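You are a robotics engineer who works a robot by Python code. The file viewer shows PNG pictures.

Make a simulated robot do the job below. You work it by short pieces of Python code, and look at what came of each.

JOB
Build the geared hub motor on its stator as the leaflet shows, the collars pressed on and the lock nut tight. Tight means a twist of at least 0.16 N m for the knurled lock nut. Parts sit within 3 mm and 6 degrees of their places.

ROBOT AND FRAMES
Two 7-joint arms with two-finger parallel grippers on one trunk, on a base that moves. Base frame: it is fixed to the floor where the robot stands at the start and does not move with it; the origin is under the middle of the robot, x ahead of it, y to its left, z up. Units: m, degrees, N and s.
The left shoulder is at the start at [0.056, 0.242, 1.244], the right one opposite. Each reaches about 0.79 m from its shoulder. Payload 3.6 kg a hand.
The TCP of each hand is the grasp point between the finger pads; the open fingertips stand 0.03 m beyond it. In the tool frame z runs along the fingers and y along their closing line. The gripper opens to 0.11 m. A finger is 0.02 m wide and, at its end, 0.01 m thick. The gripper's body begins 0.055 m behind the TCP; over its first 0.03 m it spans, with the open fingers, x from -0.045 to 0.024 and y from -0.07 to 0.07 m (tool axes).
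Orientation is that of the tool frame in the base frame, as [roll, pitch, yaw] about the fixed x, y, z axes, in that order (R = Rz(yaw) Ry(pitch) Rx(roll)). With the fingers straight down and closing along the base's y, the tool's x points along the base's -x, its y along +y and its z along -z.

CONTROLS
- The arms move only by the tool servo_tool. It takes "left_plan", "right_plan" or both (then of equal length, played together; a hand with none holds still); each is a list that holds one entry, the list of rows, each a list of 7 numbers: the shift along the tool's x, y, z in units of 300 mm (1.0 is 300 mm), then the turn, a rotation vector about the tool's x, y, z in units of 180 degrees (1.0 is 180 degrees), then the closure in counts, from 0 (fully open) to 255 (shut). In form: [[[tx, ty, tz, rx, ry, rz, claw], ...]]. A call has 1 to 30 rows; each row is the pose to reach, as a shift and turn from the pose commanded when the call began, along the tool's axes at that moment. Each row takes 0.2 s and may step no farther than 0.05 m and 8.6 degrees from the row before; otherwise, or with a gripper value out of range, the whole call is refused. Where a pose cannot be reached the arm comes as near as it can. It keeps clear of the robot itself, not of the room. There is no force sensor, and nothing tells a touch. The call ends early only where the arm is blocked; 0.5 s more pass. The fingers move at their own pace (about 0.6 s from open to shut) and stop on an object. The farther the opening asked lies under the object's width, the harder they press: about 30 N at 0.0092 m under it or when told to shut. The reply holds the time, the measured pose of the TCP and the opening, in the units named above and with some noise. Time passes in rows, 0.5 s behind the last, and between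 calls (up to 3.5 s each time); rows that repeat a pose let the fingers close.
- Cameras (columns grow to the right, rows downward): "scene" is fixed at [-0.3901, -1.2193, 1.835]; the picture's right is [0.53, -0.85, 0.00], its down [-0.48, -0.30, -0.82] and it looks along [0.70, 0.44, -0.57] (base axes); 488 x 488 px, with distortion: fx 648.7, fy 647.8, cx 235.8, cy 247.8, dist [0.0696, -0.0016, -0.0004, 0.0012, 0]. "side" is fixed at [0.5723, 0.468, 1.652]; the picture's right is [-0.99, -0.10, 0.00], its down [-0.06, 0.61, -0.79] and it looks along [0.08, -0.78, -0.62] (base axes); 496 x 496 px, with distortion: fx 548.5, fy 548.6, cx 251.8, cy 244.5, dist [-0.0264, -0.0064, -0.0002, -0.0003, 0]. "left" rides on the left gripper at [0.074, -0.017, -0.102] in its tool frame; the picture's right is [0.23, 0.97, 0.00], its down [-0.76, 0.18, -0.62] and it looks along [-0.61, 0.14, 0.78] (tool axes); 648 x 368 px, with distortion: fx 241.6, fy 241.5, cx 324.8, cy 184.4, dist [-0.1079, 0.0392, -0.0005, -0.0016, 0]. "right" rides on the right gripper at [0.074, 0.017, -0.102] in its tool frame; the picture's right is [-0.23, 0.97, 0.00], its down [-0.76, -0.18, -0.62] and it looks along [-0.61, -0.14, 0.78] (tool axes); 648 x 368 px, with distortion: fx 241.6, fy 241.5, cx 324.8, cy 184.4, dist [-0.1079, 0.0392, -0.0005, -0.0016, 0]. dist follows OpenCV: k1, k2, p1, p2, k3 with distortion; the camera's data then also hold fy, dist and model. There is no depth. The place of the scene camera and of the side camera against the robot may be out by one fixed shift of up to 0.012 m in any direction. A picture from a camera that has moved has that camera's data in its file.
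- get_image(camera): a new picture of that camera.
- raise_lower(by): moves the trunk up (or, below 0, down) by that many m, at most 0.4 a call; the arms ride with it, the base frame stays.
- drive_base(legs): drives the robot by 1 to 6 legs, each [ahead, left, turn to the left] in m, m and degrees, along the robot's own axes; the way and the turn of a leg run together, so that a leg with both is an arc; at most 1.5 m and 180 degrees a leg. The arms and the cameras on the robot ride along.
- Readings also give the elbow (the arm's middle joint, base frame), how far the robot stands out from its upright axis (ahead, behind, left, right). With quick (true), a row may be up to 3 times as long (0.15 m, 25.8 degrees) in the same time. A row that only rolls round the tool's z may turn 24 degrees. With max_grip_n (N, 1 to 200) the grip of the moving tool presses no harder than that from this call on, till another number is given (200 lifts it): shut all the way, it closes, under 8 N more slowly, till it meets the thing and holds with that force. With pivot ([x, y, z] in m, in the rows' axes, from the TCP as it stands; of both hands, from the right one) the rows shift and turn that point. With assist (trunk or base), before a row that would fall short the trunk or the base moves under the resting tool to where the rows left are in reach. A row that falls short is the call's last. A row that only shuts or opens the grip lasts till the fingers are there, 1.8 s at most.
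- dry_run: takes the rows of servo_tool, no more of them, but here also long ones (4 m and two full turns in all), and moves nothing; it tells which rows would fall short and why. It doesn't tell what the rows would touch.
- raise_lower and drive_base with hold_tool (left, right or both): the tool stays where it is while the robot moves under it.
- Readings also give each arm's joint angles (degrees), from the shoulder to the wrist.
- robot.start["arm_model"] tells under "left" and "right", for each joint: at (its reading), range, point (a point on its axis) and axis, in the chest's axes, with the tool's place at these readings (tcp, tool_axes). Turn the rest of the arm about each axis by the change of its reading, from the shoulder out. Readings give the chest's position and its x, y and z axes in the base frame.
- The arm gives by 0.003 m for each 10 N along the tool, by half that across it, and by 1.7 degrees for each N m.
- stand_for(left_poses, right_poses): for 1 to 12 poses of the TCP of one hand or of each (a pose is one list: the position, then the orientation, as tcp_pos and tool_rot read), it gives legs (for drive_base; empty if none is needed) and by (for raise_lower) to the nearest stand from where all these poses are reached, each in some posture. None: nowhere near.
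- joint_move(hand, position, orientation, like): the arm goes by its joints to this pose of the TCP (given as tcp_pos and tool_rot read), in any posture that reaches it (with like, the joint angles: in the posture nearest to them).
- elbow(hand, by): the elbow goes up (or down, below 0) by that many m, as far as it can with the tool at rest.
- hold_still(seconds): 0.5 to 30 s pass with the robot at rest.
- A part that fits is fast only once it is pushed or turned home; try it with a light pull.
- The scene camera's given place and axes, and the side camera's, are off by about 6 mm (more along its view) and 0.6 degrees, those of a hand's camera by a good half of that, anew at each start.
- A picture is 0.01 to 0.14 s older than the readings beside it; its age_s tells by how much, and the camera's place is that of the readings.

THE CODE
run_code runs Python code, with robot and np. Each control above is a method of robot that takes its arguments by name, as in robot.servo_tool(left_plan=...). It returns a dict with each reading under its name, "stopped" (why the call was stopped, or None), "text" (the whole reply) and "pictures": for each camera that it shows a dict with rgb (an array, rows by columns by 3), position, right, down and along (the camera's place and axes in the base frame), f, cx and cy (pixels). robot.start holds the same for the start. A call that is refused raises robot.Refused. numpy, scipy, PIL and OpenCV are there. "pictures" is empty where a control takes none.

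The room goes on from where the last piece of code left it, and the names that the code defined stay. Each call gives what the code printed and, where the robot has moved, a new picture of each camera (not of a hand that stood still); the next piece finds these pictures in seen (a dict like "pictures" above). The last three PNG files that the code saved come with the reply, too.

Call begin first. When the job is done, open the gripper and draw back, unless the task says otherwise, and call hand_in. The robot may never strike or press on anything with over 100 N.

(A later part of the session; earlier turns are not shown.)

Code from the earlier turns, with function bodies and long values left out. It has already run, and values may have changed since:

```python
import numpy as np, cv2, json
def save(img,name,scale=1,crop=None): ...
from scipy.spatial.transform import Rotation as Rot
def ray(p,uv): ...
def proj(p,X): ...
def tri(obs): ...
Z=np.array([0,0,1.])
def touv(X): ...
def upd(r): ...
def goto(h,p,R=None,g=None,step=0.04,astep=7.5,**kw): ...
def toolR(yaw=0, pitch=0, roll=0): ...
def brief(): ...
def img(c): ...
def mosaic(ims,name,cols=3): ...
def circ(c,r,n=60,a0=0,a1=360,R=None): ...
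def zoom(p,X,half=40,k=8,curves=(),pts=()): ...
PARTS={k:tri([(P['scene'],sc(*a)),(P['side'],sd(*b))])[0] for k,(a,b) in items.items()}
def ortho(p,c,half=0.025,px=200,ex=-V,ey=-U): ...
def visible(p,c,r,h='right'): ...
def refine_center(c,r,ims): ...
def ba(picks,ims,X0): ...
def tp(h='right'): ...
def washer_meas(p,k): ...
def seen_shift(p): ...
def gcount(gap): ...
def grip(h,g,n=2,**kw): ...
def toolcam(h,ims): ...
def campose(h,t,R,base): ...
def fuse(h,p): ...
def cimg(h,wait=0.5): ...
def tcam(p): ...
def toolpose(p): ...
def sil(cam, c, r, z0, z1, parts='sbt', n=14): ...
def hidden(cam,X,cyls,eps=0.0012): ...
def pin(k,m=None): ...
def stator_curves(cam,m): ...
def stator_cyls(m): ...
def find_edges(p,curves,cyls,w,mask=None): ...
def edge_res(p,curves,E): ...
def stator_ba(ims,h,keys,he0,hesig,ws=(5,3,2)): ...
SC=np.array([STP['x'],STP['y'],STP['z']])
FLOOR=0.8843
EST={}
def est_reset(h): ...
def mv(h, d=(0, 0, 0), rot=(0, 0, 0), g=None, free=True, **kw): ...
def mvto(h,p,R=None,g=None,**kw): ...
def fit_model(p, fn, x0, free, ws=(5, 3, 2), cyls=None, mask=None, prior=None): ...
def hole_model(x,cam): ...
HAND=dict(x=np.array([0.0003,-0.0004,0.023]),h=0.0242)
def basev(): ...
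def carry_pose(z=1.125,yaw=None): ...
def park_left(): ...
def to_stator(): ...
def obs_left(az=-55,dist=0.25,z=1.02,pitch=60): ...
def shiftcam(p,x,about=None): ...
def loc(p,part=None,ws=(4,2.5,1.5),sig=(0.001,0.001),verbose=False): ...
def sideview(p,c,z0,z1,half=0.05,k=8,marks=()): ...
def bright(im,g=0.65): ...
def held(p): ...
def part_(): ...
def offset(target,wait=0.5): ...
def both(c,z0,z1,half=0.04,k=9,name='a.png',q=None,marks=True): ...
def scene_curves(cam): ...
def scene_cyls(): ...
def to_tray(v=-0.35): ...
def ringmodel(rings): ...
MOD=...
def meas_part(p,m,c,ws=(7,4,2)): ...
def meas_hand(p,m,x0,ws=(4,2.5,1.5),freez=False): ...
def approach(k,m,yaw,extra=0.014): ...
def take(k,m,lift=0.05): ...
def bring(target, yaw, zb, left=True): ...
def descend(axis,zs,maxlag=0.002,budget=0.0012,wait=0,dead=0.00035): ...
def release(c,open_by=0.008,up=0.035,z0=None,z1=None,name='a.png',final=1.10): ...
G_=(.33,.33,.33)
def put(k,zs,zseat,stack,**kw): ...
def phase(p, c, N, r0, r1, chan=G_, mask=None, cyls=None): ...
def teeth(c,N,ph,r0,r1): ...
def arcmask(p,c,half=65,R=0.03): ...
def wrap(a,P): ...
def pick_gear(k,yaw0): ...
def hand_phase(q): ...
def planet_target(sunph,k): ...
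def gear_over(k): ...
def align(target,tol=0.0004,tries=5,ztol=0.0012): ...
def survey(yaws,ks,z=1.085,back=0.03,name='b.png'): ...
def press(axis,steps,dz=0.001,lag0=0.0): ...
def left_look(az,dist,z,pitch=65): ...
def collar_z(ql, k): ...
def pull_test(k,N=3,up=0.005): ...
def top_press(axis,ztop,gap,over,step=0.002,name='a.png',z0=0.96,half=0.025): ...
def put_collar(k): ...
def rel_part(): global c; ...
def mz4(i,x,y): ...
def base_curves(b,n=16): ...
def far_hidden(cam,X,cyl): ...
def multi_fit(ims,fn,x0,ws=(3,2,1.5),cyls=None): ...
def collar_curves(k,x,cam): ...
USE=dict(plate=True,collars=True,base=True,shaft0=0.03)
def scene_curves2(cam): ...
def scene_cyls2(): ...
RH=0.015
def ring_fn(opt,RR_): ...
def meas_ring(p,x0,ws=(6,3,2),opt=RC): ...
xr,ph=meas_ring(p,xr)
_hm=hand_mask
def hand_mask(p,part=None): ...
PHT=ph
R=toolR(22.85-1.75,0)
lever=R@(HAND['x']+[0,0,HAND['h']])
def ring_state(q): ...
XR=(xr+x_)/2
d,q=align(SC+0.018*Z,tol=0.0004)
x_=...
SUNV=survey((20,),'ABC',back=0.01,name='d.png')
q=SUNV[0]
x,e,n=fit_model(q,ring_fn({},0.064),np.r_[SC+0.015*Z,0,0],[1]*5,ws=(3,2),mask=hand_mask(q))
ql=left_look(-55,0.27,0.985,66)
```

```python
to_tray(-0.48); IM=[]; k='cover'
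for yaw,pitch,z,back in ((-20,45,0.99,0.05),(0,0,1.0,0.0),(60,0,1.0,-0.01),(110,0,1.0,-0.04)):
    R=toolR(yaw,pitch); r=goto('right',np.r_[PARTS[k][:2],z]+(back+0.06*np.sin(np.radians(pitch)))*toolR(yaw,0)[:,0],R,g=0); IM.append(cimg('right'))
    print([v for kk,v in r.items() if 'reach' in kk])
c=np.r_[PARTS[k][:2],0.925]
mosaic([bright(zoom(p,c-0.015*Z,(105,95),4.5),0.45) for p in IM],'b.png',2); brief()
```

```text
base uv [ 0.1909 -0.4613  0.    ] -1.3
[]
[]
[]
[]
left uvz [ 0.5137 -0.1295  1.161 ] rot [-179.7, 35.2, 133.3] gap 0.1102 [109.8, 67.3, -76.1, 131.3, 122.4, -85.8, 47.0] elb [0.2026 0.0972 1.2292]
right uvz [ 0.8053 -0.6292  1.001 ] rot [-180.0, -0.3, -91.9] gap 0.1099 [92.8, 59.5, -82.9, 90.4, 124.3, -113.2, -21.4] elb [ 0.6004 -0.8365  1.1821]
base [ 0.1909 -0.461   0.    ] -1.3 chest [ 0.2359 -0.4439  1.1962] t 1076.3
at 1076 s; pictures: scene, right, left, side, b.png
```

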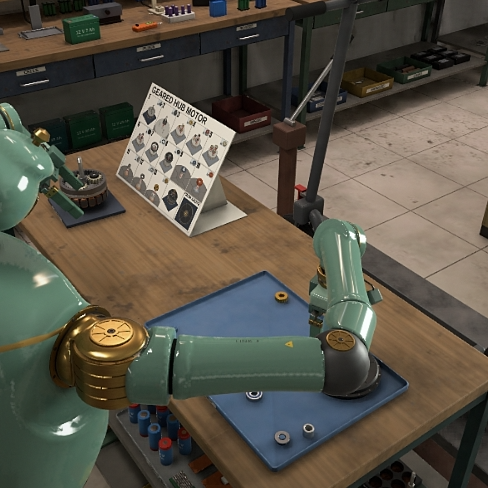

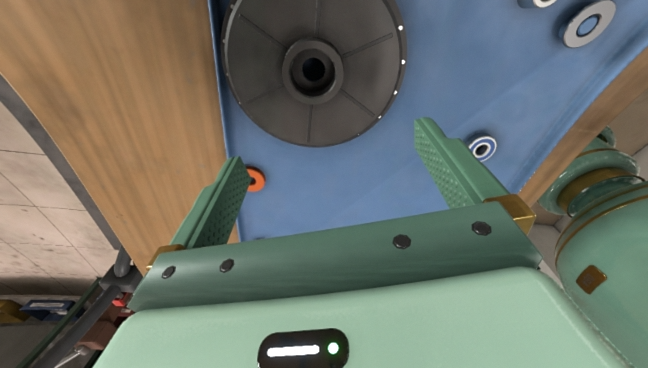

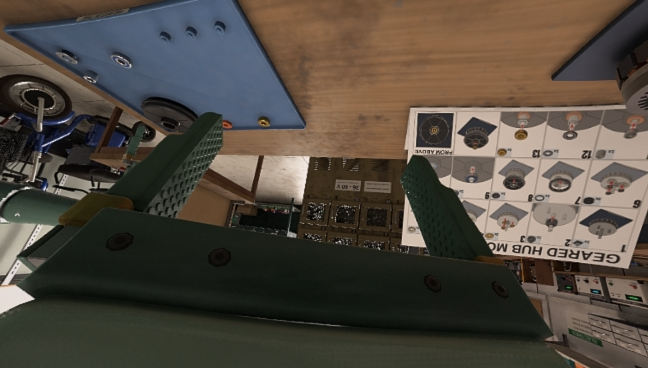

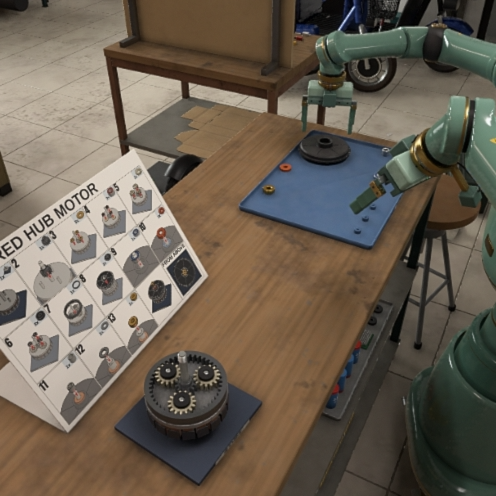

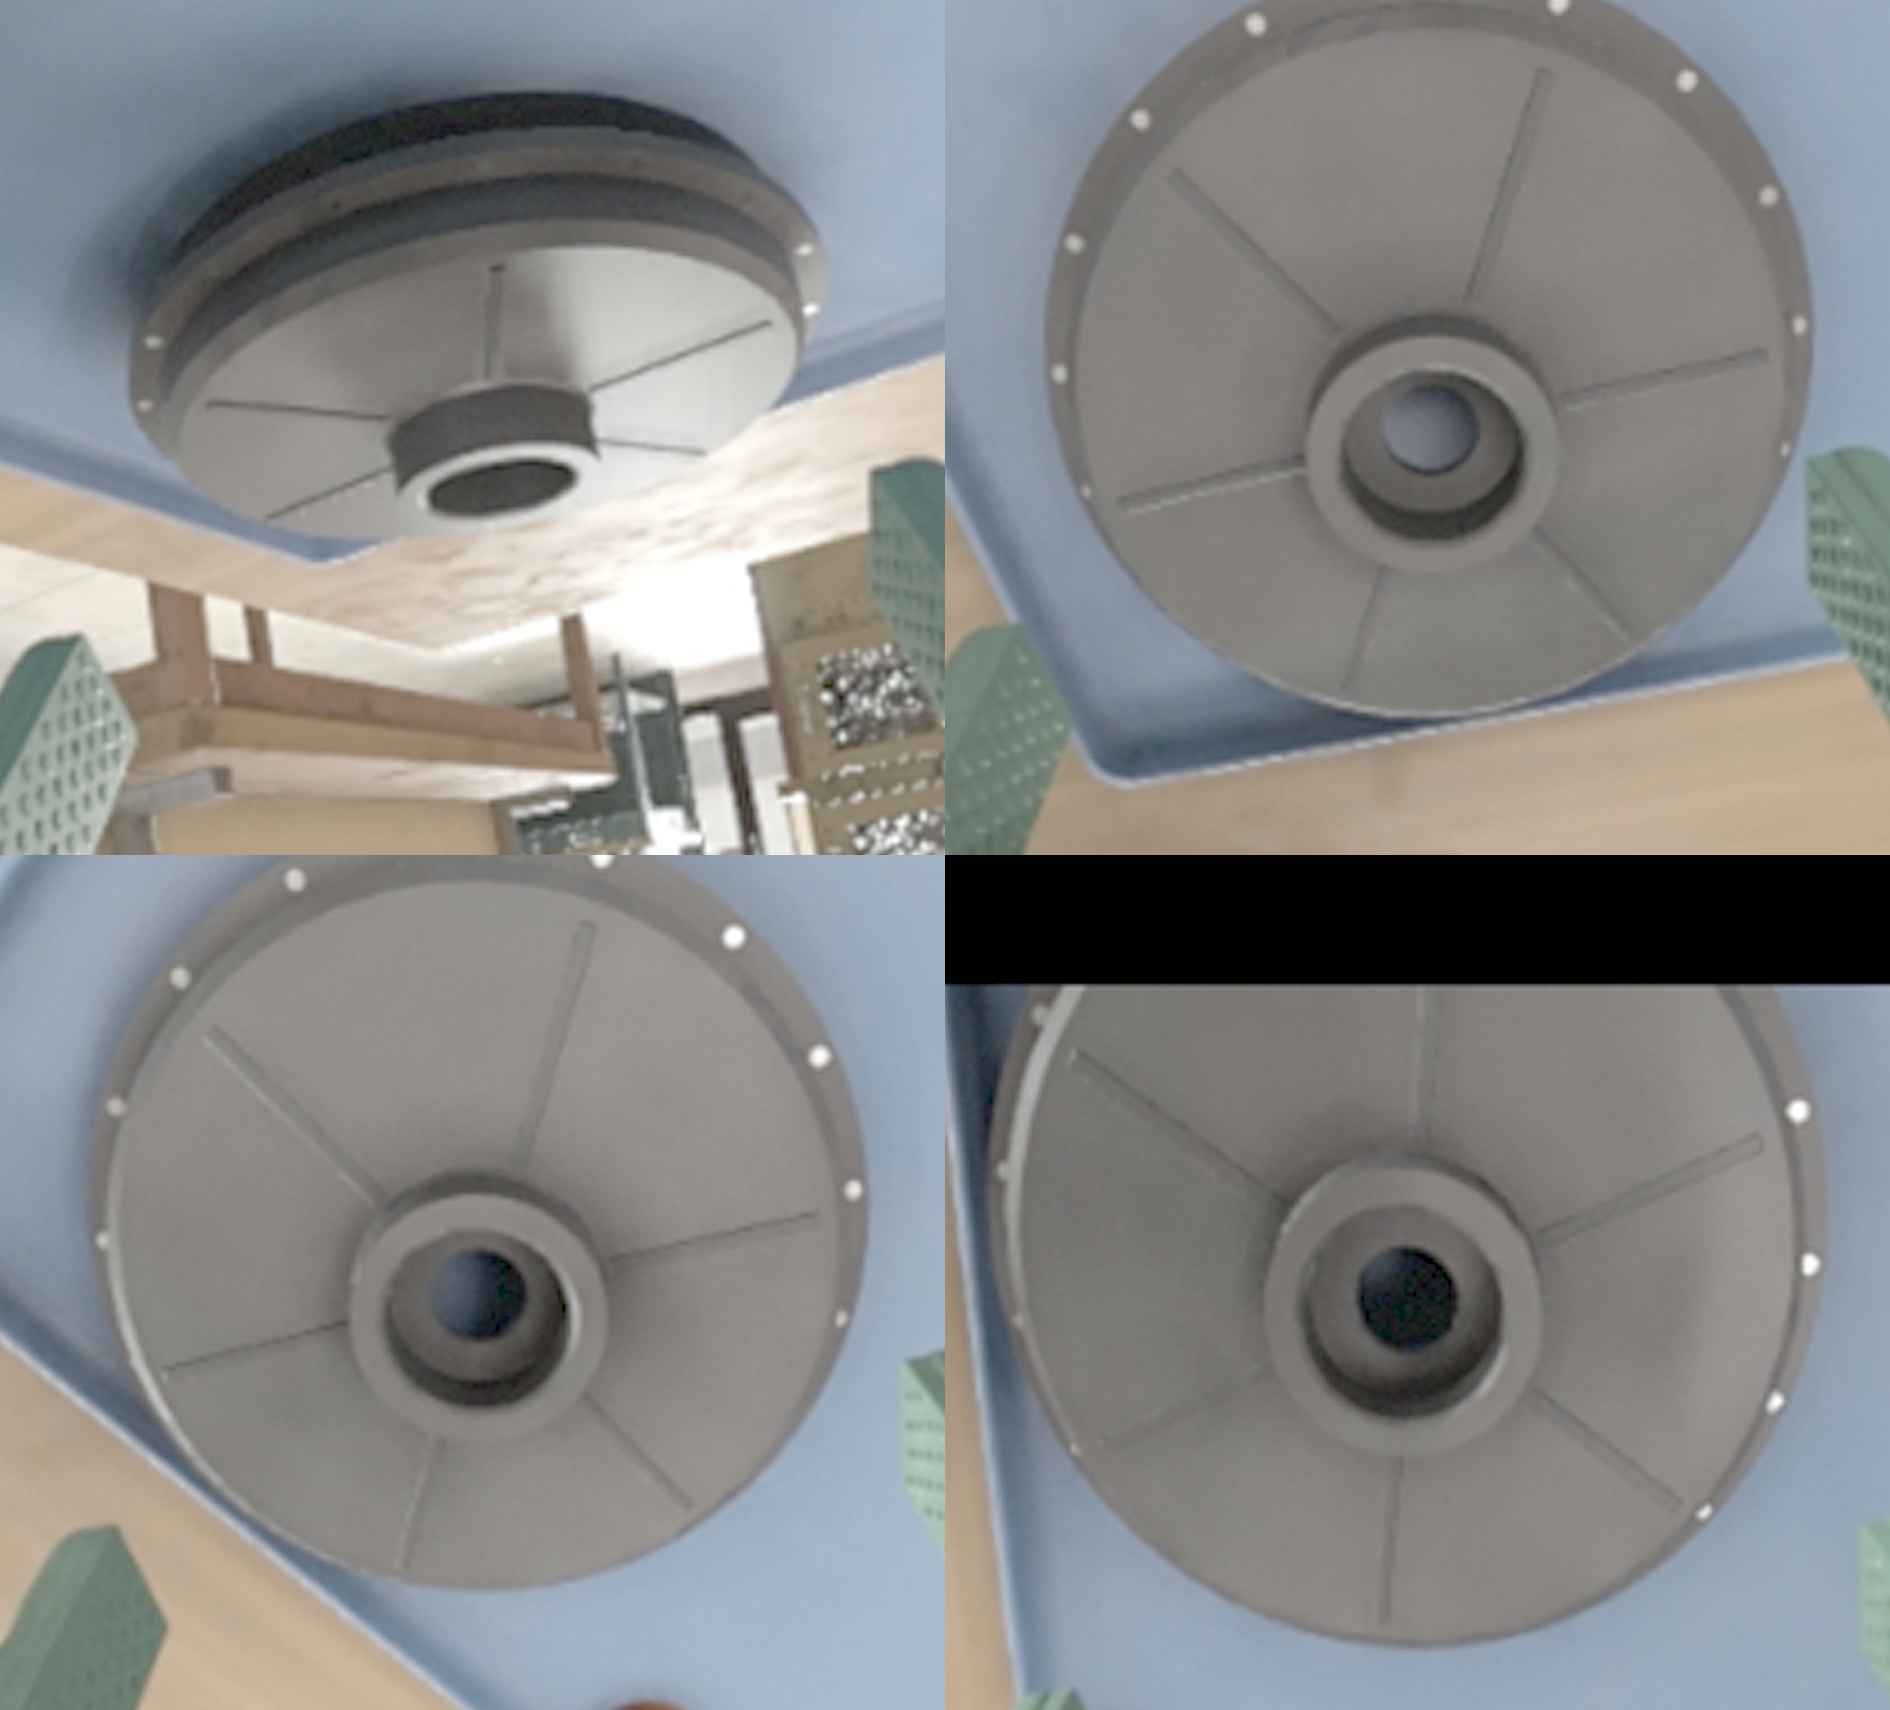

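```python
def arcs(c,r,cam,a0,a1,n,opt={},nm='p'):
    d=cam[:2]-np.array(c[:2]); ph=np.degrees(np.arctan2(d[1],d[0])); return (nm,circ(c,r,n,ph+a0,ph+a1),circ(c,r+.0005,n,ph+a0,ph+a1),opt)
def zp(i,x,y):
    c0=proj(IM[i],c-0.015*Z)[0]; return c0+(np.array([x-945*(i%2),y-855*(i//2)])-np.array([105,95])*4.5)/4.5
X,e=tri([(IM[i],zp(i,*uv)) for i,uv in {0:(502,488),1:(1433,456),2:(478,1319),3:(1404,1311)}.items()]); print('hub top',touv(X),e)
X2,e=tri([(IM[i],zp(i,*uv)) for i,uv in {1:(1430,429),2:(479,1295),3:(1408,1299)}.items()]); print('bore floor',touv(X2),e)
cc=X.copy()
for i,uv in ((0,(500,384)),(0,(560,247)),(0,(560,218)),(0,(560,173)),(0,(560,142)),(0,(560,127)),(0,(540,92))):
    o,d=ray(IM[i],zp(i,*uv)); print(uv,[(r_,round(float((o+d*min(np.roots([d[:2]@d[:2],2*(o-cc)[:2]@d[:2],(o-cc)[:2]@(o-cc)[:2]-r_*r_]).real))[2]-FLOOR)*1e3,1)) for r_ in((0.022,) if uv[1]>300 else (0.062,0.064,0.066,0.068,0.072))])
mosaic([bright(ortho(IM[3],np.r_[cc[:2],cc[2]],0.08,800),0.45),bright(ortho(IM[1],np.r_[cc[:2],cc[2]-0.013],0.08,800),0.45)],'a.png',2)
```

```text
hub top [ 0.8182 -0.6643  0.9239] [1.6, 1.0, 1.2, 1.3]
bore floor [ 0.8182 -0.6642  0.9099] [0.4, 0.3, 0.6]
(500, 384) [(0.022, 27.5)]
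(560, 247) [(0.062, 24.4), (0.064, 25.8), (0.066, 27.1), (0.068, 28.4), (0.072, 31.0)]
(560, 218) [(0.062, 19.1), (0.064, 20.5), (0.066, 21.9), (0.068, 23.3), (0.072, 26.1)]
(560, 173) [(0.062, 10.5), (0.064, 12.1), (0.066, 13.6), (0.068, 15.1), (0.072, 18.1)]
(560, 142) [(0.062, 4.5), (0.064, 6.1), (0.066, 7.7), (0.068, 9.3), (0.072, 12.5)]
(560, 127) [(0.062, 1.5), (0.064, 3.2), (0.066, 4.8), (0.068, 6.5), (0.072, 9.8)]
(540, 92) [(0.062, -5.4), (0.064, -3.6), (0.066, -1.9), (0.068, -0.1), (0.072, 3.3)]
at 1076 s; pictures: a.png
```

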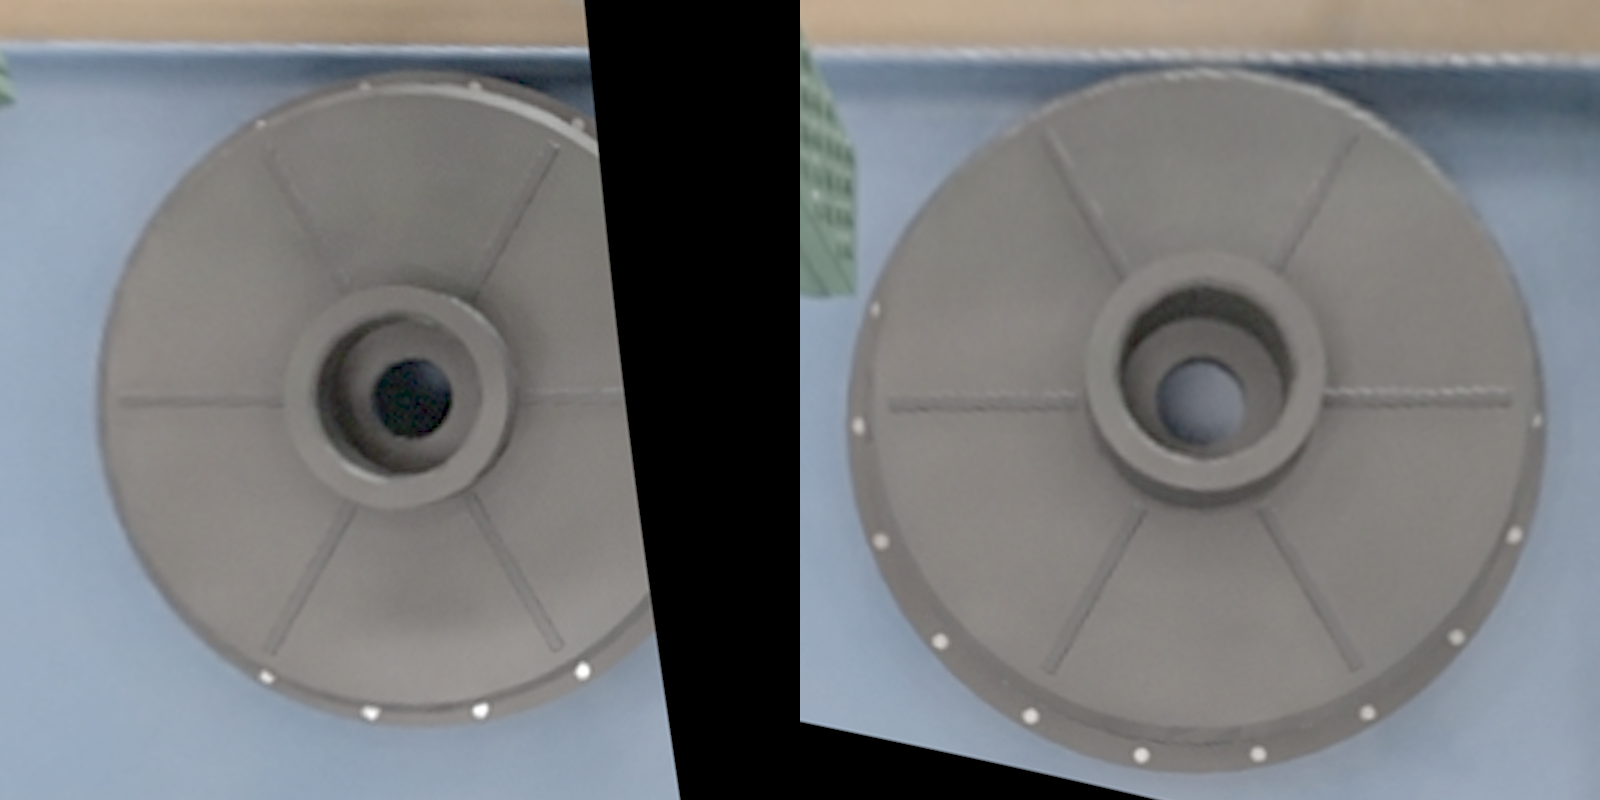

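```python
names=[k for k,v in globals().items() if callable(v) and getattr(v,'__module__',None) in (None,'__main__','builtins',__name__) and not k.startswith('_')]
print(brief())
print(HAND, USE)
```

```text
save (img, name, scale=1, crop=None)
Kmat (p)
Rcam (p)
ray (p, uv)
proj (p, X)
tri (obs)
onz (p, uv, z)
sc (x, y)
sd (x, y)
uvz (u, v, z)
touv (X)
eul (r)
toeul (R)
rv (v)
torv (R)
upd (r)
pose (h, r=None)
rows_to (dp, dr, g, step=0.04, astep=7.5, nmin=1)
servo (h, rows, **kw)
goto (h, p, R=None, g=None, step=0.04, astep=7.5, **kw)
rel (h, d=(0, 0, 0), rot=(0, 0, 0), g=None, step=0.04, astep=7.5, nmin=1, **kw)
show (r=None)
img (c)
fk (h, q, full=False)
chest (r=None)
ik1 (h, p, R, q0, ch=None, it=60, margin=3)
iks (h, p, R, n=30, ch=None)
down (yaw)
basepose (r=None)
drive_to (u, v, hd=-21.9, **kw)
toolR (yaw=0, pitch=0, roll=0)
look_pose (T, R, dist, a=17)
dry (h, p, R)
jmove (h, p, R, like)
brief ()
rectify (p, O, ex, ey, W, H)
leaf (a, b, pitch, dist, name)
snap (c, wait=0.6)
mosaic (ims, name, cols=3)
corr (p, he)
mask_for (h)
feats (p, h)
norm_pts (p, uv)
epi (p1, p2, d1, d2)
pairs (ims, h)
calib (ims, prs, x0=None, percam=False)
mz (i, x, y)
circ (c, r, n=60, a0=0, a1=360, R=None)
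sample (im, xy)
edges (p, X, Xo, w=3, chan=None, sign=0)
fitcirc (ims, c, r, ws=(5, 3, 2), n=90, fixz=False, fixr=False, arc=(0, 360), **kw)
zoom (p, X, half=40, k=8, curves=(), pts=())
ortho (p, c, half=0.025, px=200, ex=array([-0.373 , -0.9278, -0.    ]), ey=array([-0.9278,  0.373 , -0.    ]))
visible (p, c, r, h='right')
refine_center (c, r, ims)
ba (picks, ims, X0)
tp (h='right')
cimg (h, wait=0.5)
washer_meas (p, k)
seen_shift (p)
gcount (gap)
grip (h, g, n=2, **kw)
toolcam (h, ims)
campose (h, t, R, base)
fuse (h, p)
tcam (p)
toolpose (p)
sil (cam, c, r, z0, z1, parts='sbt', n=14)
hidden (cam, X, cyls, eps=0.0012)
pin (k, m=None)
stator_curves (cam, m)
stator_cyls (m)
find_edges (p, curves, cyls, w, mask=None)
edge_res (p, curves, E)
stator_ba (ims, h, keys, he0, hesig, ws=(5, 3, 2))
est_reset (h)
mv (h, d=(0, 0, 0), rot=(0, 0, 0), g=None, free=True, **kw)
mvto (h, p, R=None, g=None, **kw)
fit_model (p, fn, x0, free, ws=(5, 3, 2), cyls=None, mask=None, prior=None)
hole_model (x, cam)
basev ()
carry_pose (z=1.125, yaw=None)
park_left ()
to_stator ()
obs_left (az=-55, dist=0.25, z=1.02, pitch=60)
hand_mask (p, part=None)
shiftcam (p, x, about=None)
loc (p, part=None, ws=(4, 2.5, 1.5), sig=(0.001, 0.001), verbose=False)
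sideview (p, c, z0, z1, half=0.05, k=8, marks=())
bright (im, g=0.65)
held (p)
part_ ()
offset (target, wait=0.5)
align (target, tol=0.0004, tries=5, ztol=0.0012)
both (c, z0, z1, half=0.04, k=9, name='a.png', q=None, marks=True)
descend (axis, zs, maxlag=0.002, budget=0.0012, wait=0, dead=0.00035)
scene_curves (cam)
scene_cyls ()
to_tray (v=-0.35)
ringmodel (rings)
meas_part (p, m, c, ws=(7, 4, 2))
meas_hand (p, m, x0, ws=(4, 2.5, 1.5), freez=False)
approach (k, m, yaw, extra=0.014)
bring (target, yaw, zb, left=True)
release (c, open_by=0.008, up=0.035, z0=None, z1=None, name='a.png', final=1.1)
put (k, zs, zseat, stack, **kw)
phase (p, c, N, r0, r1, chan=(0.33, 0.33, 0.33), mask=None, cyls=None)
teeth (c, N, ph, r0, r1)
arcmask (p, c, half=65, R=0.03)
wrap (a, P)
pick_gear (k, yaw0)
hand_phase (q)
planet_target (sunph, k)
gear_over (k)
survey (yaws, ks, z=1.085, back=0.03, name='b.png')
press (axis, steps, dz=0.001, lag0=0.0)
left_look (az, dist, z, pitch=65)
collar_z (ql, k)
pull_test (k, N=3, up=0.005)
top_press (axis, ztop, gap, over, step=0.002, name='a.png', z0=0.96, half=0.025)
put_collar (k)
rel_part ()
mz4 (i, x, y)
base_curves (b, n=16)
far_hidden (cam, X, cyl)
multi_fit (ims, fn, x0, ws=(3, 2, 1.5), cyls=None)
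collar_curves (k, x, cam)
scene_curves2 (cam)
scene_cyls2 ()
ring_fn (opt, RR_)
meas_ring (p, x0, ws=(6, 3, 2), opt={'chan': (1, 0, -1), 'sign': -1})
ring_state (q)
arcs (c, r, cam, a0, a1, n, opt={}, nm='p')
zp (i, x, y)
left uvz [ 0.5137 -0.1295  1.161 ] rot [-179.7, 35.2, 133.3] gap 0.1102 [109.8, 67.3, -76.1, 131.3, 122.4, -85.8, 47.0] elb [0.2026 0.0972 1.2292]
right uvz [ 0.8053 -0.6292  1.001 ] rot [-180.0, -0.3, -91.9] gap 0.1099 [92.8, 59.5, -82.9, 90.4, 124.3, -113.2, -21.4] elb [ 0.6004 -0.8365  1.1821]
base [ 0.1909 -0.461   0.    ] -1.3 chest [ 0.2359 -0.4439  1.1962] t 1076.3
None
{'x': array([-0.0006,  0.057 ,  0.0168]), 'h': 0.015, 'r': 0.064, 'xz': array([ 0.001 , -0.0002,  0.0233]), 'm': {'fn': <function ringmodel.<locals>.fn at 0x7fb3de4232e0>, 'r': 0.0638, 'h': 0.015, 'top': 0.8993, 'tz': 0.0175, 'N': 30, 'track': False}, 'annulus': False} {'plate': False, 'collars': True, 'base': True, 'shaft0': 0.03, 'cyls': {}}
at 1076 s; pictures: none, as the robot has not moved
```

```python
est_reset('right'); p=cimg('right'); save(p,'a.png',2)
print(touv(cc), touv(toolpose(p)[0]))
save(img('scene'),'b.png',2)
```

```text
[ 0.8182 -0.6643  0.9239] [ 0.8048 -0.6293  1.0014]
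at 1077 s; pictures: scene, side, a.png, b.png
```

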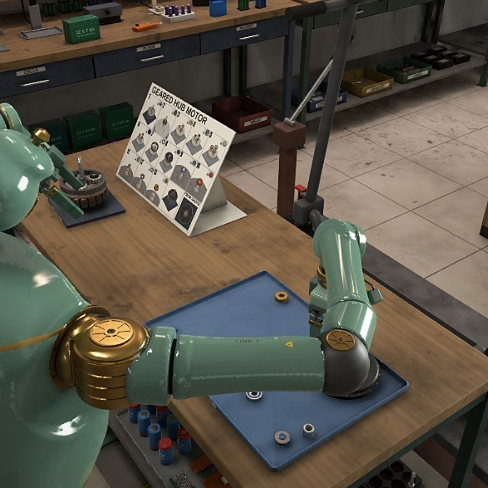

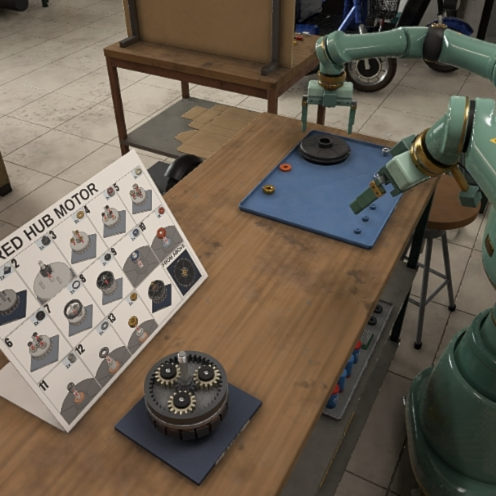

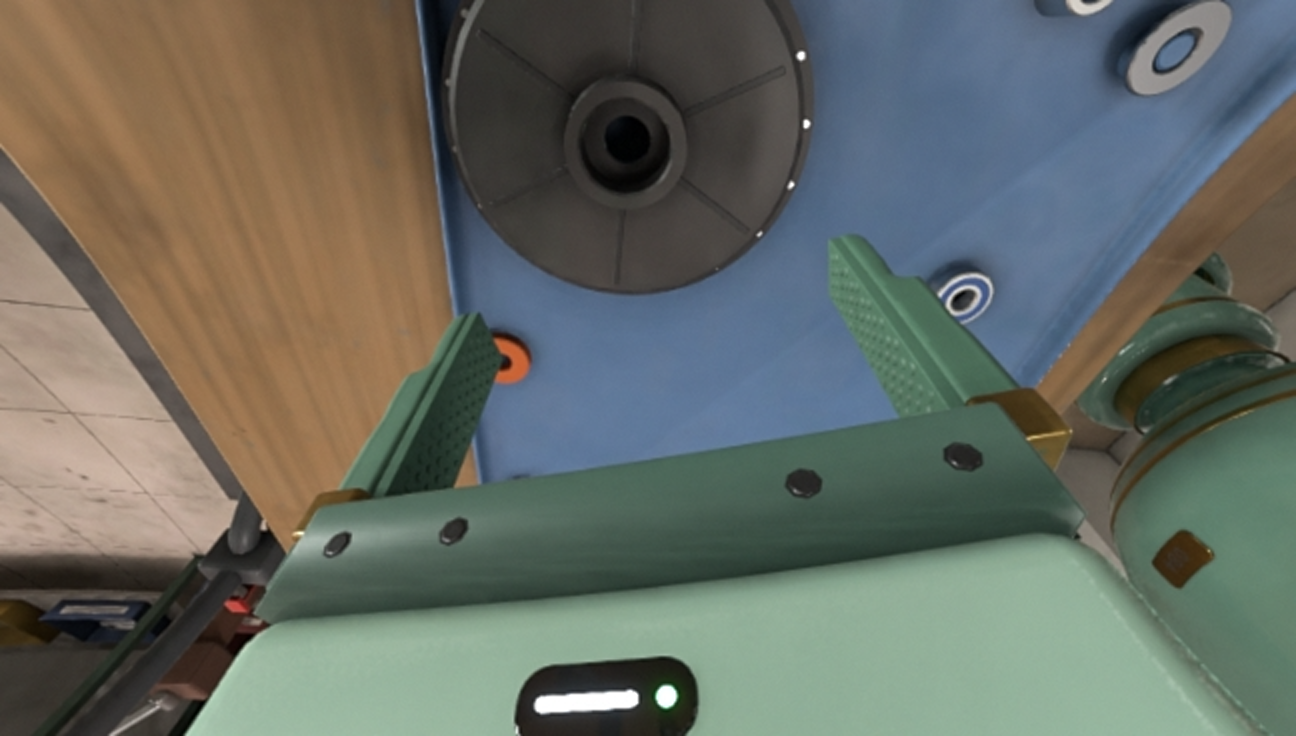

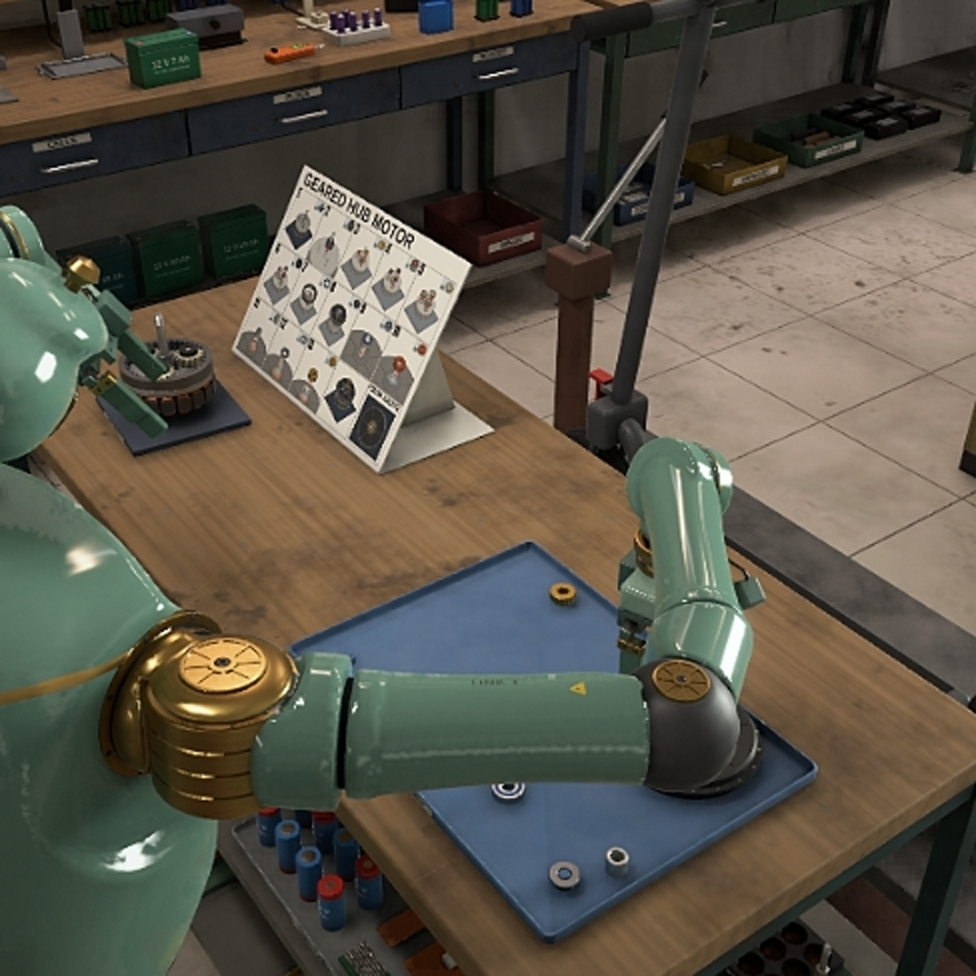

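```python
PARTS['cover']=cc.copy()
MOD['cov']=dict(fn=ringmodel([(0.0163,0,dict(chan=G_,sign=1)),(0.0228,0,dict(chan=G_,sign=-1)),(0.072,0.0275,dict(chan=(-0.5,0,1),sign=1))]),r=0.0228,h=0.0396,top=0.9239,tz=0.0195,N=30,track=True)
m=MOD['cov']
goto('right',np.r_[cc[:2],0.99],toolR(30.7,0),g=gcount(0.062),astep=8); est_reset('right')
mvto('right',np.r_[cc[:2],0.975],toolR(30.7,0))
p=cimg('right'); x,e,n=meas_part(p,m,cc); print(touv(x[:3]),x[3],e,n, touv(toolpose(p)[0])); brief()
save(bright(zoom(p,x[:3],(150,110),4,[np.concatenate([a[1] for a in m['fn'](x,p['position'])])])),'a.png')
```

```text
[ 0.8185 -0.6631  0.9239] 0.989122523870666 0.27957165937510386 161 [ 0.8176 -0.6632  0.9762]
left uvz [ 0.5136 -0.1294  1.161 ] rot [-179.7, 35.2, 133.3] gap 0.1102 [109.6, 67.3, -76.2, 131.4, 122.3, -85.8, 47.0] elb [0.2045 0.1006 1.2333]
right uvz [ 0.8173 -0.663   0.9766] rot [-179.7, 0.3, -171.3] gap 0.0623 [96.8, 61.9, -93.3, 86.5, 121.7, -103.3, 46.9] elb [ 0.5943 -0.8462  1.1869]
base [ 0.1909 -0.461   0.    ] -1.3 chest [ 0.236  -0.4449  1.1965] t 1080.3
at 1080 s; pictures: scene, right, side, a.png
```

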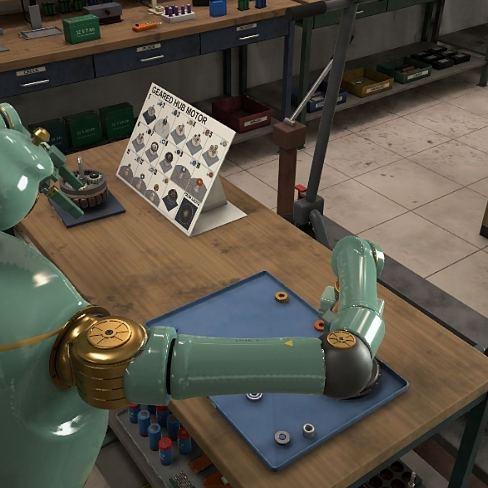

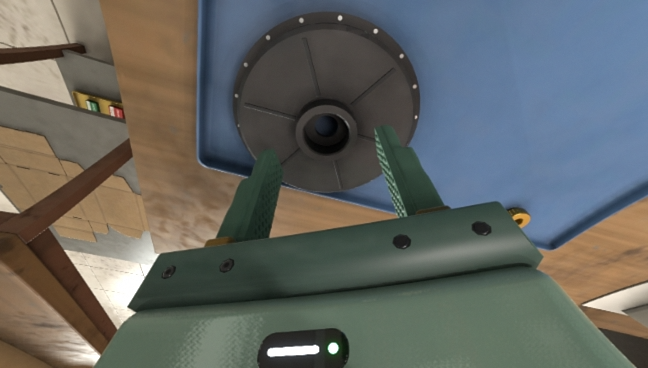

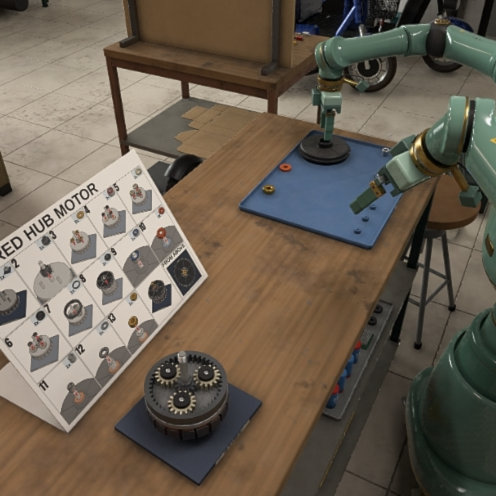

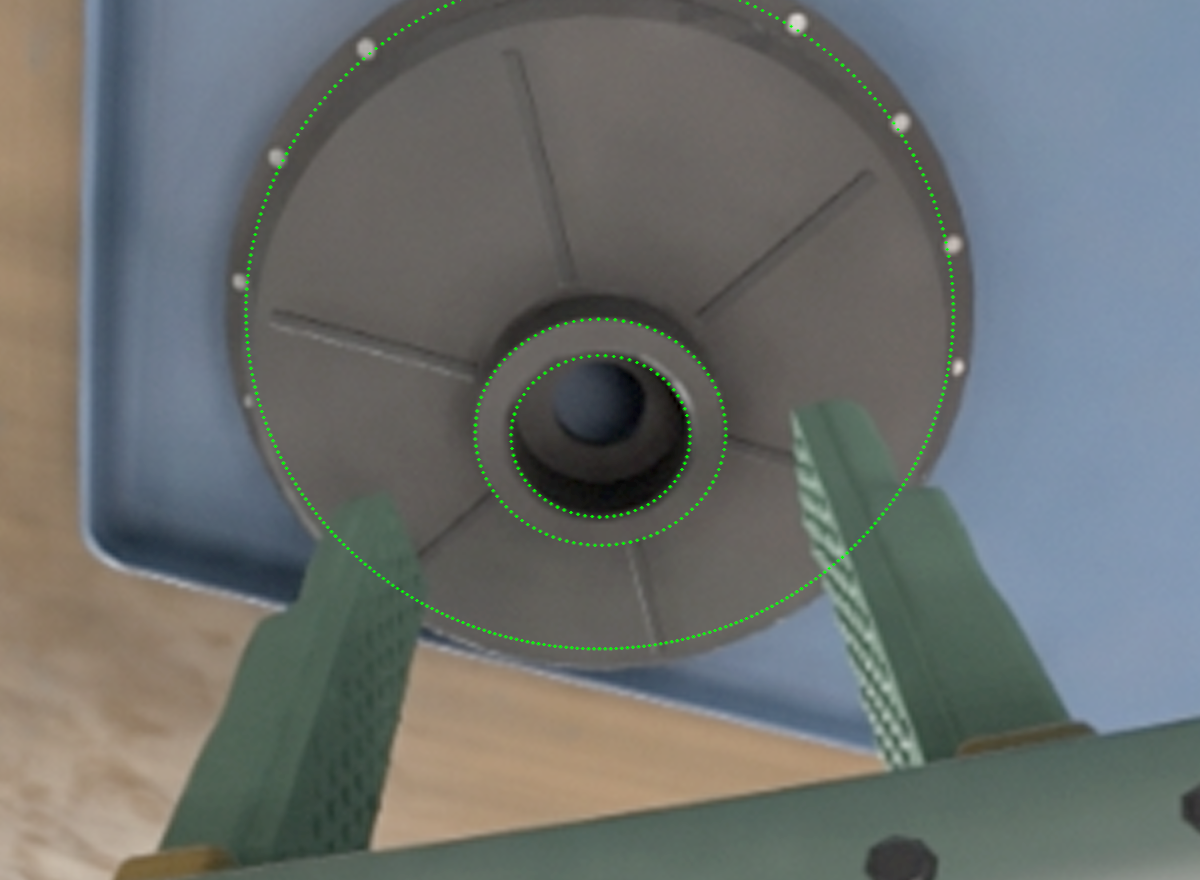

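```python
ims=list(IM)+[p]
def fl_fn(x,cam): return [('f',circ(x[:3],x[3],120),circ(x[:3],x[3]+.0005,120),dict(chan=(-0.5,0,1),sign=1))]
for z0,r0 in((0.896,0.076),(0.902,0.074)):
    x,e,n=multi_fit(ims,fl_fn,np.r_[cc[:2],z0,r0],ws=(5,3,2,1.5)); print(touv(x[:3]),x[3],e,n)
FL=x
def hub_fn(x,cam): return [('f',circ(x[:3],x[3],60),circ(x[:3],x[3]+.0005,60),dict(chan=G_,sign=1)),('f',circ(x[:3],x[4],60),circ(x[:3],x[4]+.0005,60),dict(chan=G_,sign=-1))]
x,e,n=multi_fit(ims,hub_fn,np.r_[cc,0.0163,0.0228],ws=(3,2,1.5)); print(touv(x[:3]),x[3:],e,n); HB=x
mosaic([bright(zoom(q,cc,(120,110),2.5,[circ(FL[:3],FL[3],90),circ(HB[:3],HB[3],30),circ(HB[:3],HB[4],30)])) for q in ims],'a.png',3)
```

```text
[ 0.8185 -0.6638  0.898 ] 0.07488875094830409 0.3855063174654423 397
[ 0.818  -0.6642  0.8993] 0.07436317089914304 0.32149835103286595 384
[ 0.8179 -0.6644  0.925 ] [0.0163 0.0221] 0.3091257598620816 446
at 1080 s; pictures: a.png
```

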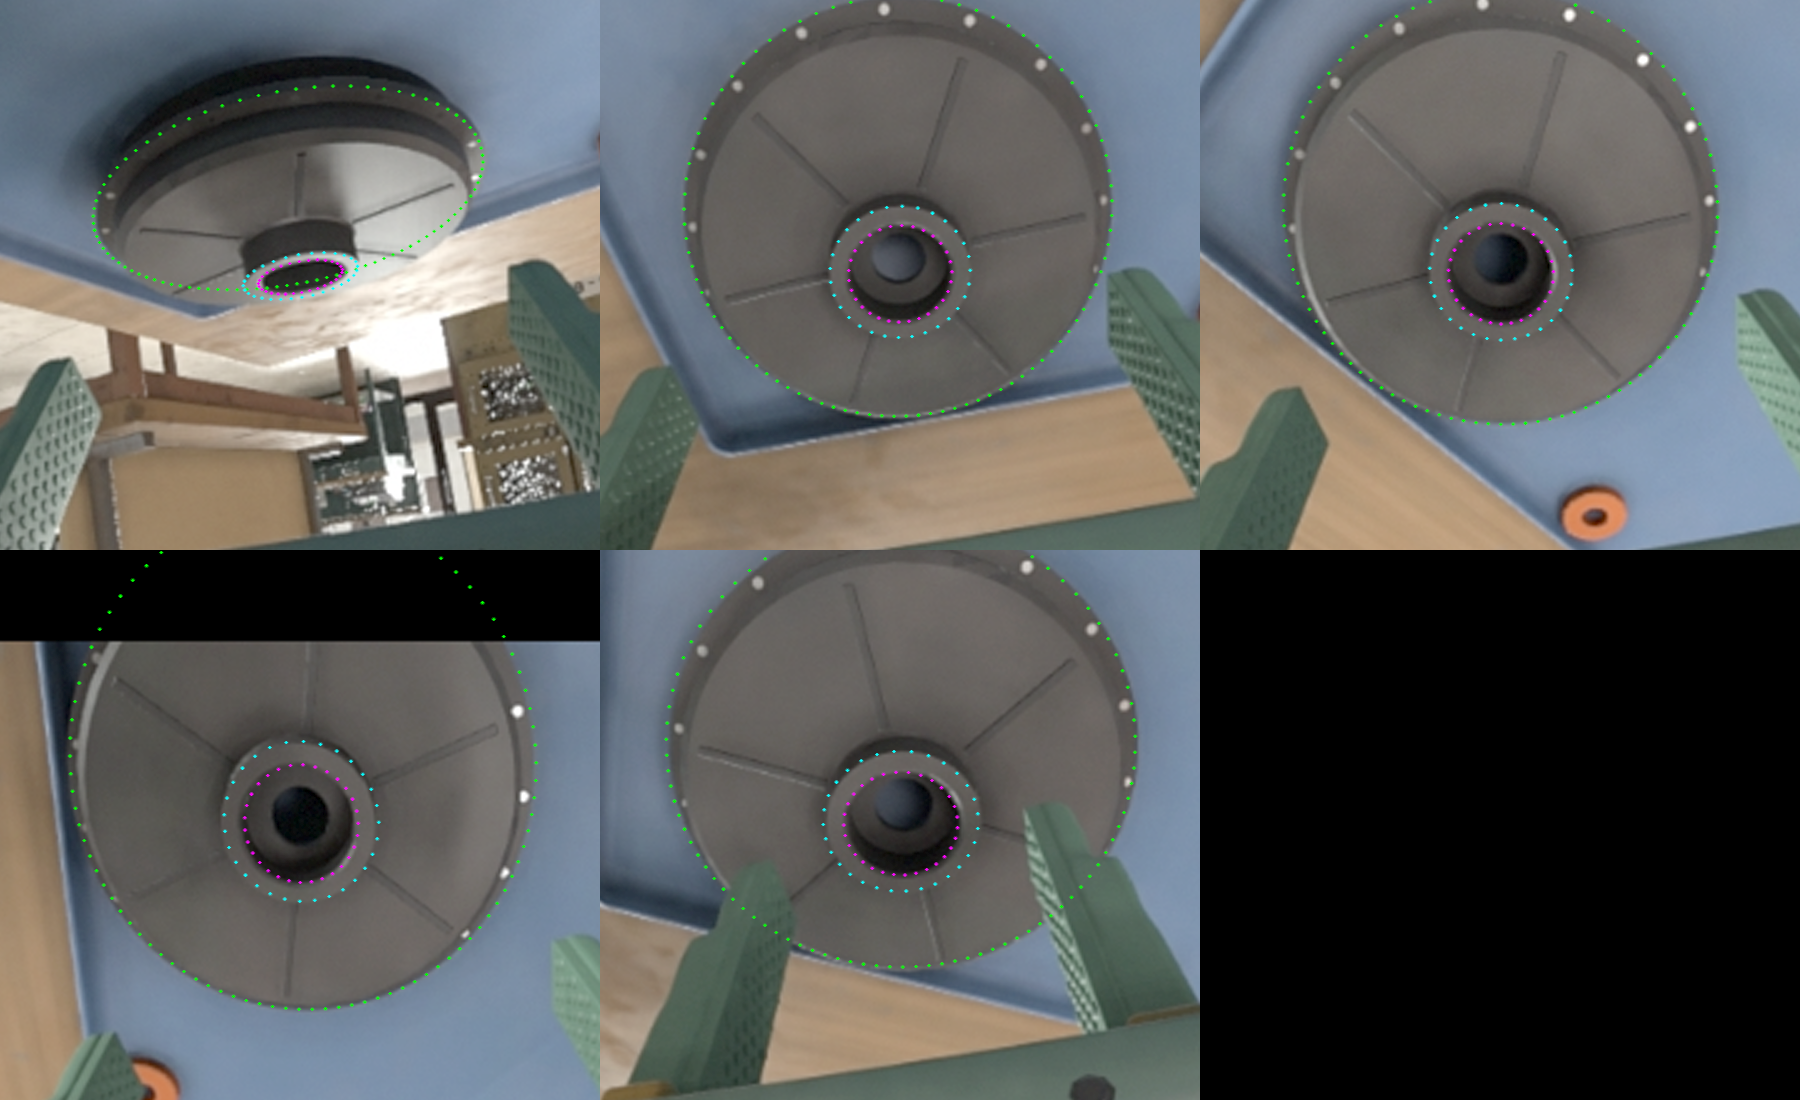

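```python
MOD['cov']=dict(fn=ringmodel([(0.0163,0,dict(chan=G_,sign=1)),(0.0222,0,dict(chan=G_,sign=-1)),(0.0746,0.0257,dict(chan=(-0.5,0,1),sign=1))]),r=0.0222,h=0.040,top=0.9243,tz=0.0195,N=30,track=True)
m=MOD['cov']; c=cc.copy()
for z in (0.960,0.9438,0.9438):
    p=cimg('right'); x,e,n=meas_part(p,m,c); c=x[:3]; t,R=toolpose(p); d=c-(t+R@[0,0,m['tz']])
    print(touv(c),round(x[3],3),round(e,2),n,'off',(touv(d)*1e3).round(1),'tcp z',t[2], 'tilt',np.degrees(np.cross(R[:,2],-Z)).round(2))
    EST['right'][0][2]+=(t[2]-EST['right'][0][2])*0.3
    if abs(z-EST['right'][0][2])>0.001 or np.linalg.norm(d[:2])>0.0005: mv('right',[d[0],d[1],z-EST['right'][0][2]],step=0.01)
p=cimg('right'); x,e,n=meas_part(p,m,c); c=x[:3]; t,R=toolpose(p); d=c-(t+R@[0,0,m['tz']])
print(touv(c),round(x[3],3),round(e,2),n,'off',(touv(d)*1e3).round(1),'tcp z',t[2], 'tilt',np.degrees(np.cross(R[:,2],-Z)).round(2))
save(bright(zoom(p,x[:3]-0.02*Z,(150,120),4,[np.concatenate([a[1] for a in m['fn'](x,p['position'])])])),'a.png')
```

```text
[ 0.8183 -0.6632  0.9243] 1.002 0.14 402 off [  0.5   0.1 -32.4] tcp z 0.9762172023530421 tilt [ 0.3   0.32 -0.  ]
[ 0.8188 -0.6633  0.9243] 1.003 0.22 392 off [ -0.3   0.7 -16.5] tcp z 0.9603374317955151 tilt [ 0.25  0.3  -0.  ]
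[ 0.8176 -0.6646  0.9243] 1.001 0.13 338 off [ 0.1 -0.1  0.2] tcp z 0.9435686721992501 tilt [ 0.29  0.2  -0.  ]
[ 0.8178 -0.6637  0.9243] 1.007 0.1 299 off [ 0.5 -0.1 -0.8] tcp z 0.9445716112446105 tilt [ 0.29  0.2  -0.  ]
at 1084 s; pictures: scene, right, side, a.png
```

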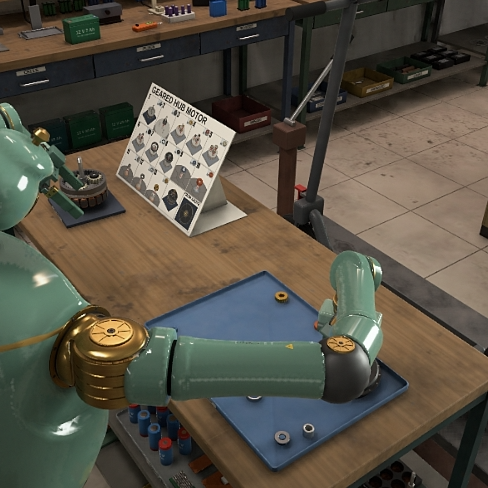

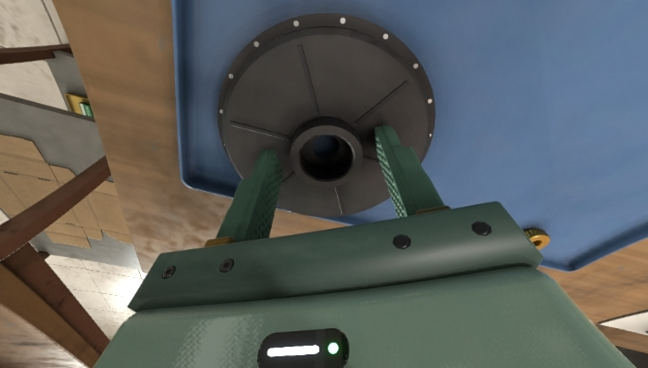

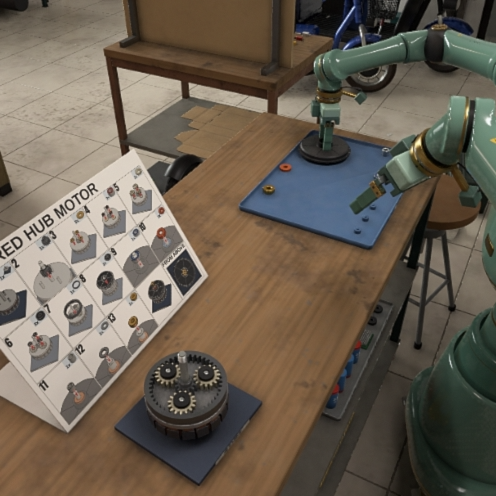

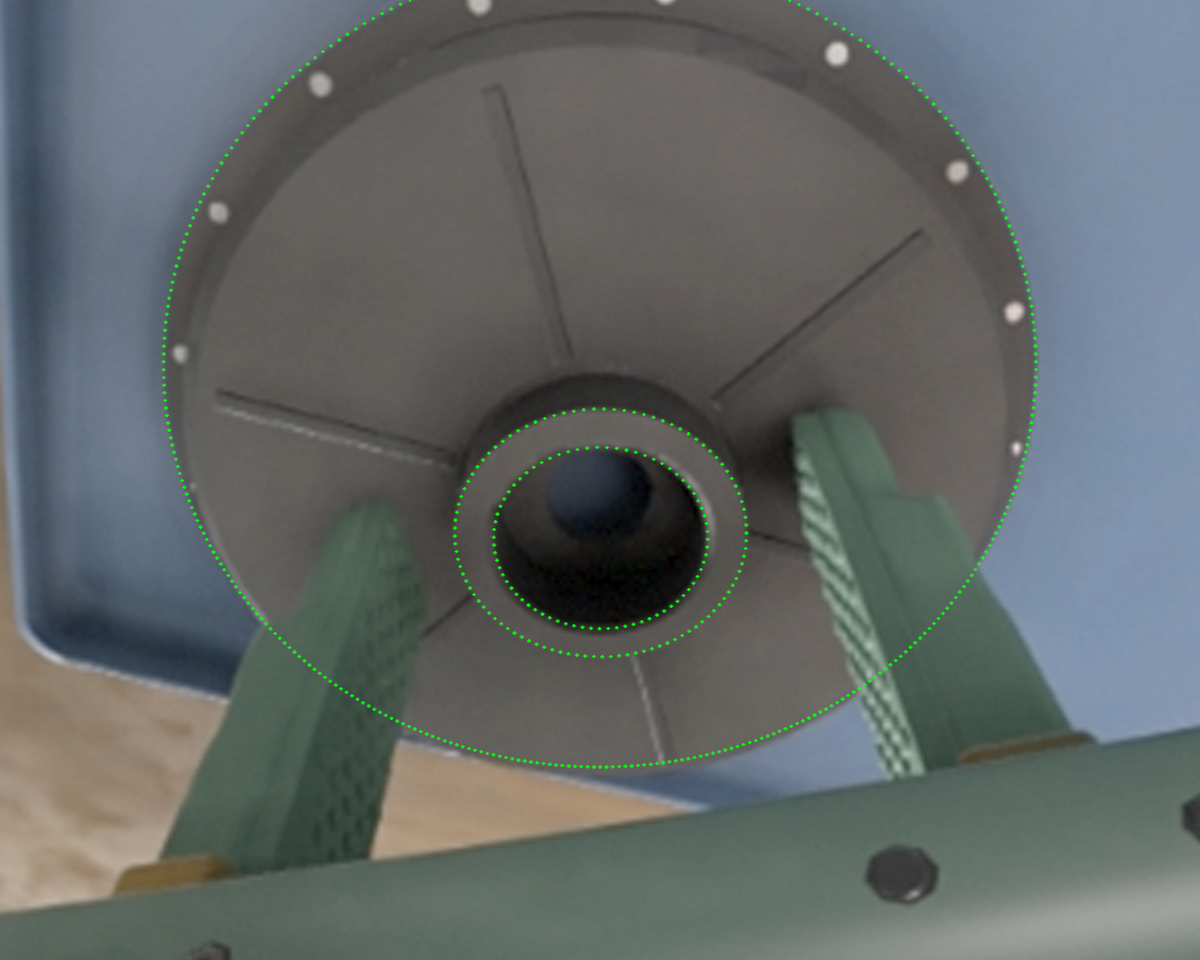

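```python
def cov_fn(x,cam):
    # tool frame: x = hub-top centre, tilts about tool x,y
    R=Rot.from_rotvec([x[3],x[4],0]).as_matrix(); c=x[:3]; out=[]
    for r_,dz,opt,n in((0.0163,0,dict(chan=G_,sign=1),60),(0.0222,0,dict(chan=G_,sign=-1),80),(0.0746,0.0257,dict(),240)):
        cc_=c+R@[0,0,dz]; out.append(('p',circ(cc_,r_,n,R=R),circ(cc_,r_+.0005,n,R=R),opt))
    return out
def cov_hand(p,x0,free=(1,1,1,1,1),ws=(3,2,1.5)):
    q=tcam(p); return fit_model(q,cov_fn,x0,free,ws=ws,mask=_hm(p))
x0,e,n=cov_hand(p,[0,0,0.020,0,0]); print('before',x0[:3]*1e3,np.degrees(x0[3:]),e,n)
z=take('cover',m,lift=0.05)
p=cimg('right'); x1,e,n=cov_hand(p,x0); print('after',x1[:3]*1e3,np.degrees(x1[3:]),e,n); brief()
q=tcam(p); save(bright(zoom(q,x1[:3]+[0,0,0.03],(150,120),4,[np.concatenate([a[1] for a in cov_fn(x1,None)])])),'a.png')
```

```text
before [ 0.6353 -0.1383 18.2267] [-0.1931 -1.0263] 0.2550134090435494 277
  gap 0.0438 0.0438 in hand [ 0.5582 -0.0935 19.2031  0.9984] 0.13 299 free z [ 0.4343 -0.1276 19.4291] 0.15
after [ 0.9741 -0.3044 18.5861] [-0.1629 -1.2144] 0.24466921859685198 252
left uvz [ 0.5133 -0.1298  1.1594] rot [-179.7, 35.2, 133.3] gap 0.1102 [109.6, 67.3, -76.2, 131.4, 122.3, -85.8, 47.0] elb [0.2045 0.1006 1.2333]
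right uvz [ 0.8175 -0.6652  0.9943] rot [-179.8, 0.0, -171.2] gap 0.0438 [98.3, 62.2, -92.2, 86.6, 123.9, -106.7, 48.2] elb [ 0.5921 -0.8485  1.1943]
base [ 0.1909 -0.461   0.    ] -1.3 chest [ 0.2365 -0.445   1.1965] t 1088.3
at 1088 s; pictures: scene, right, side, a.png
```

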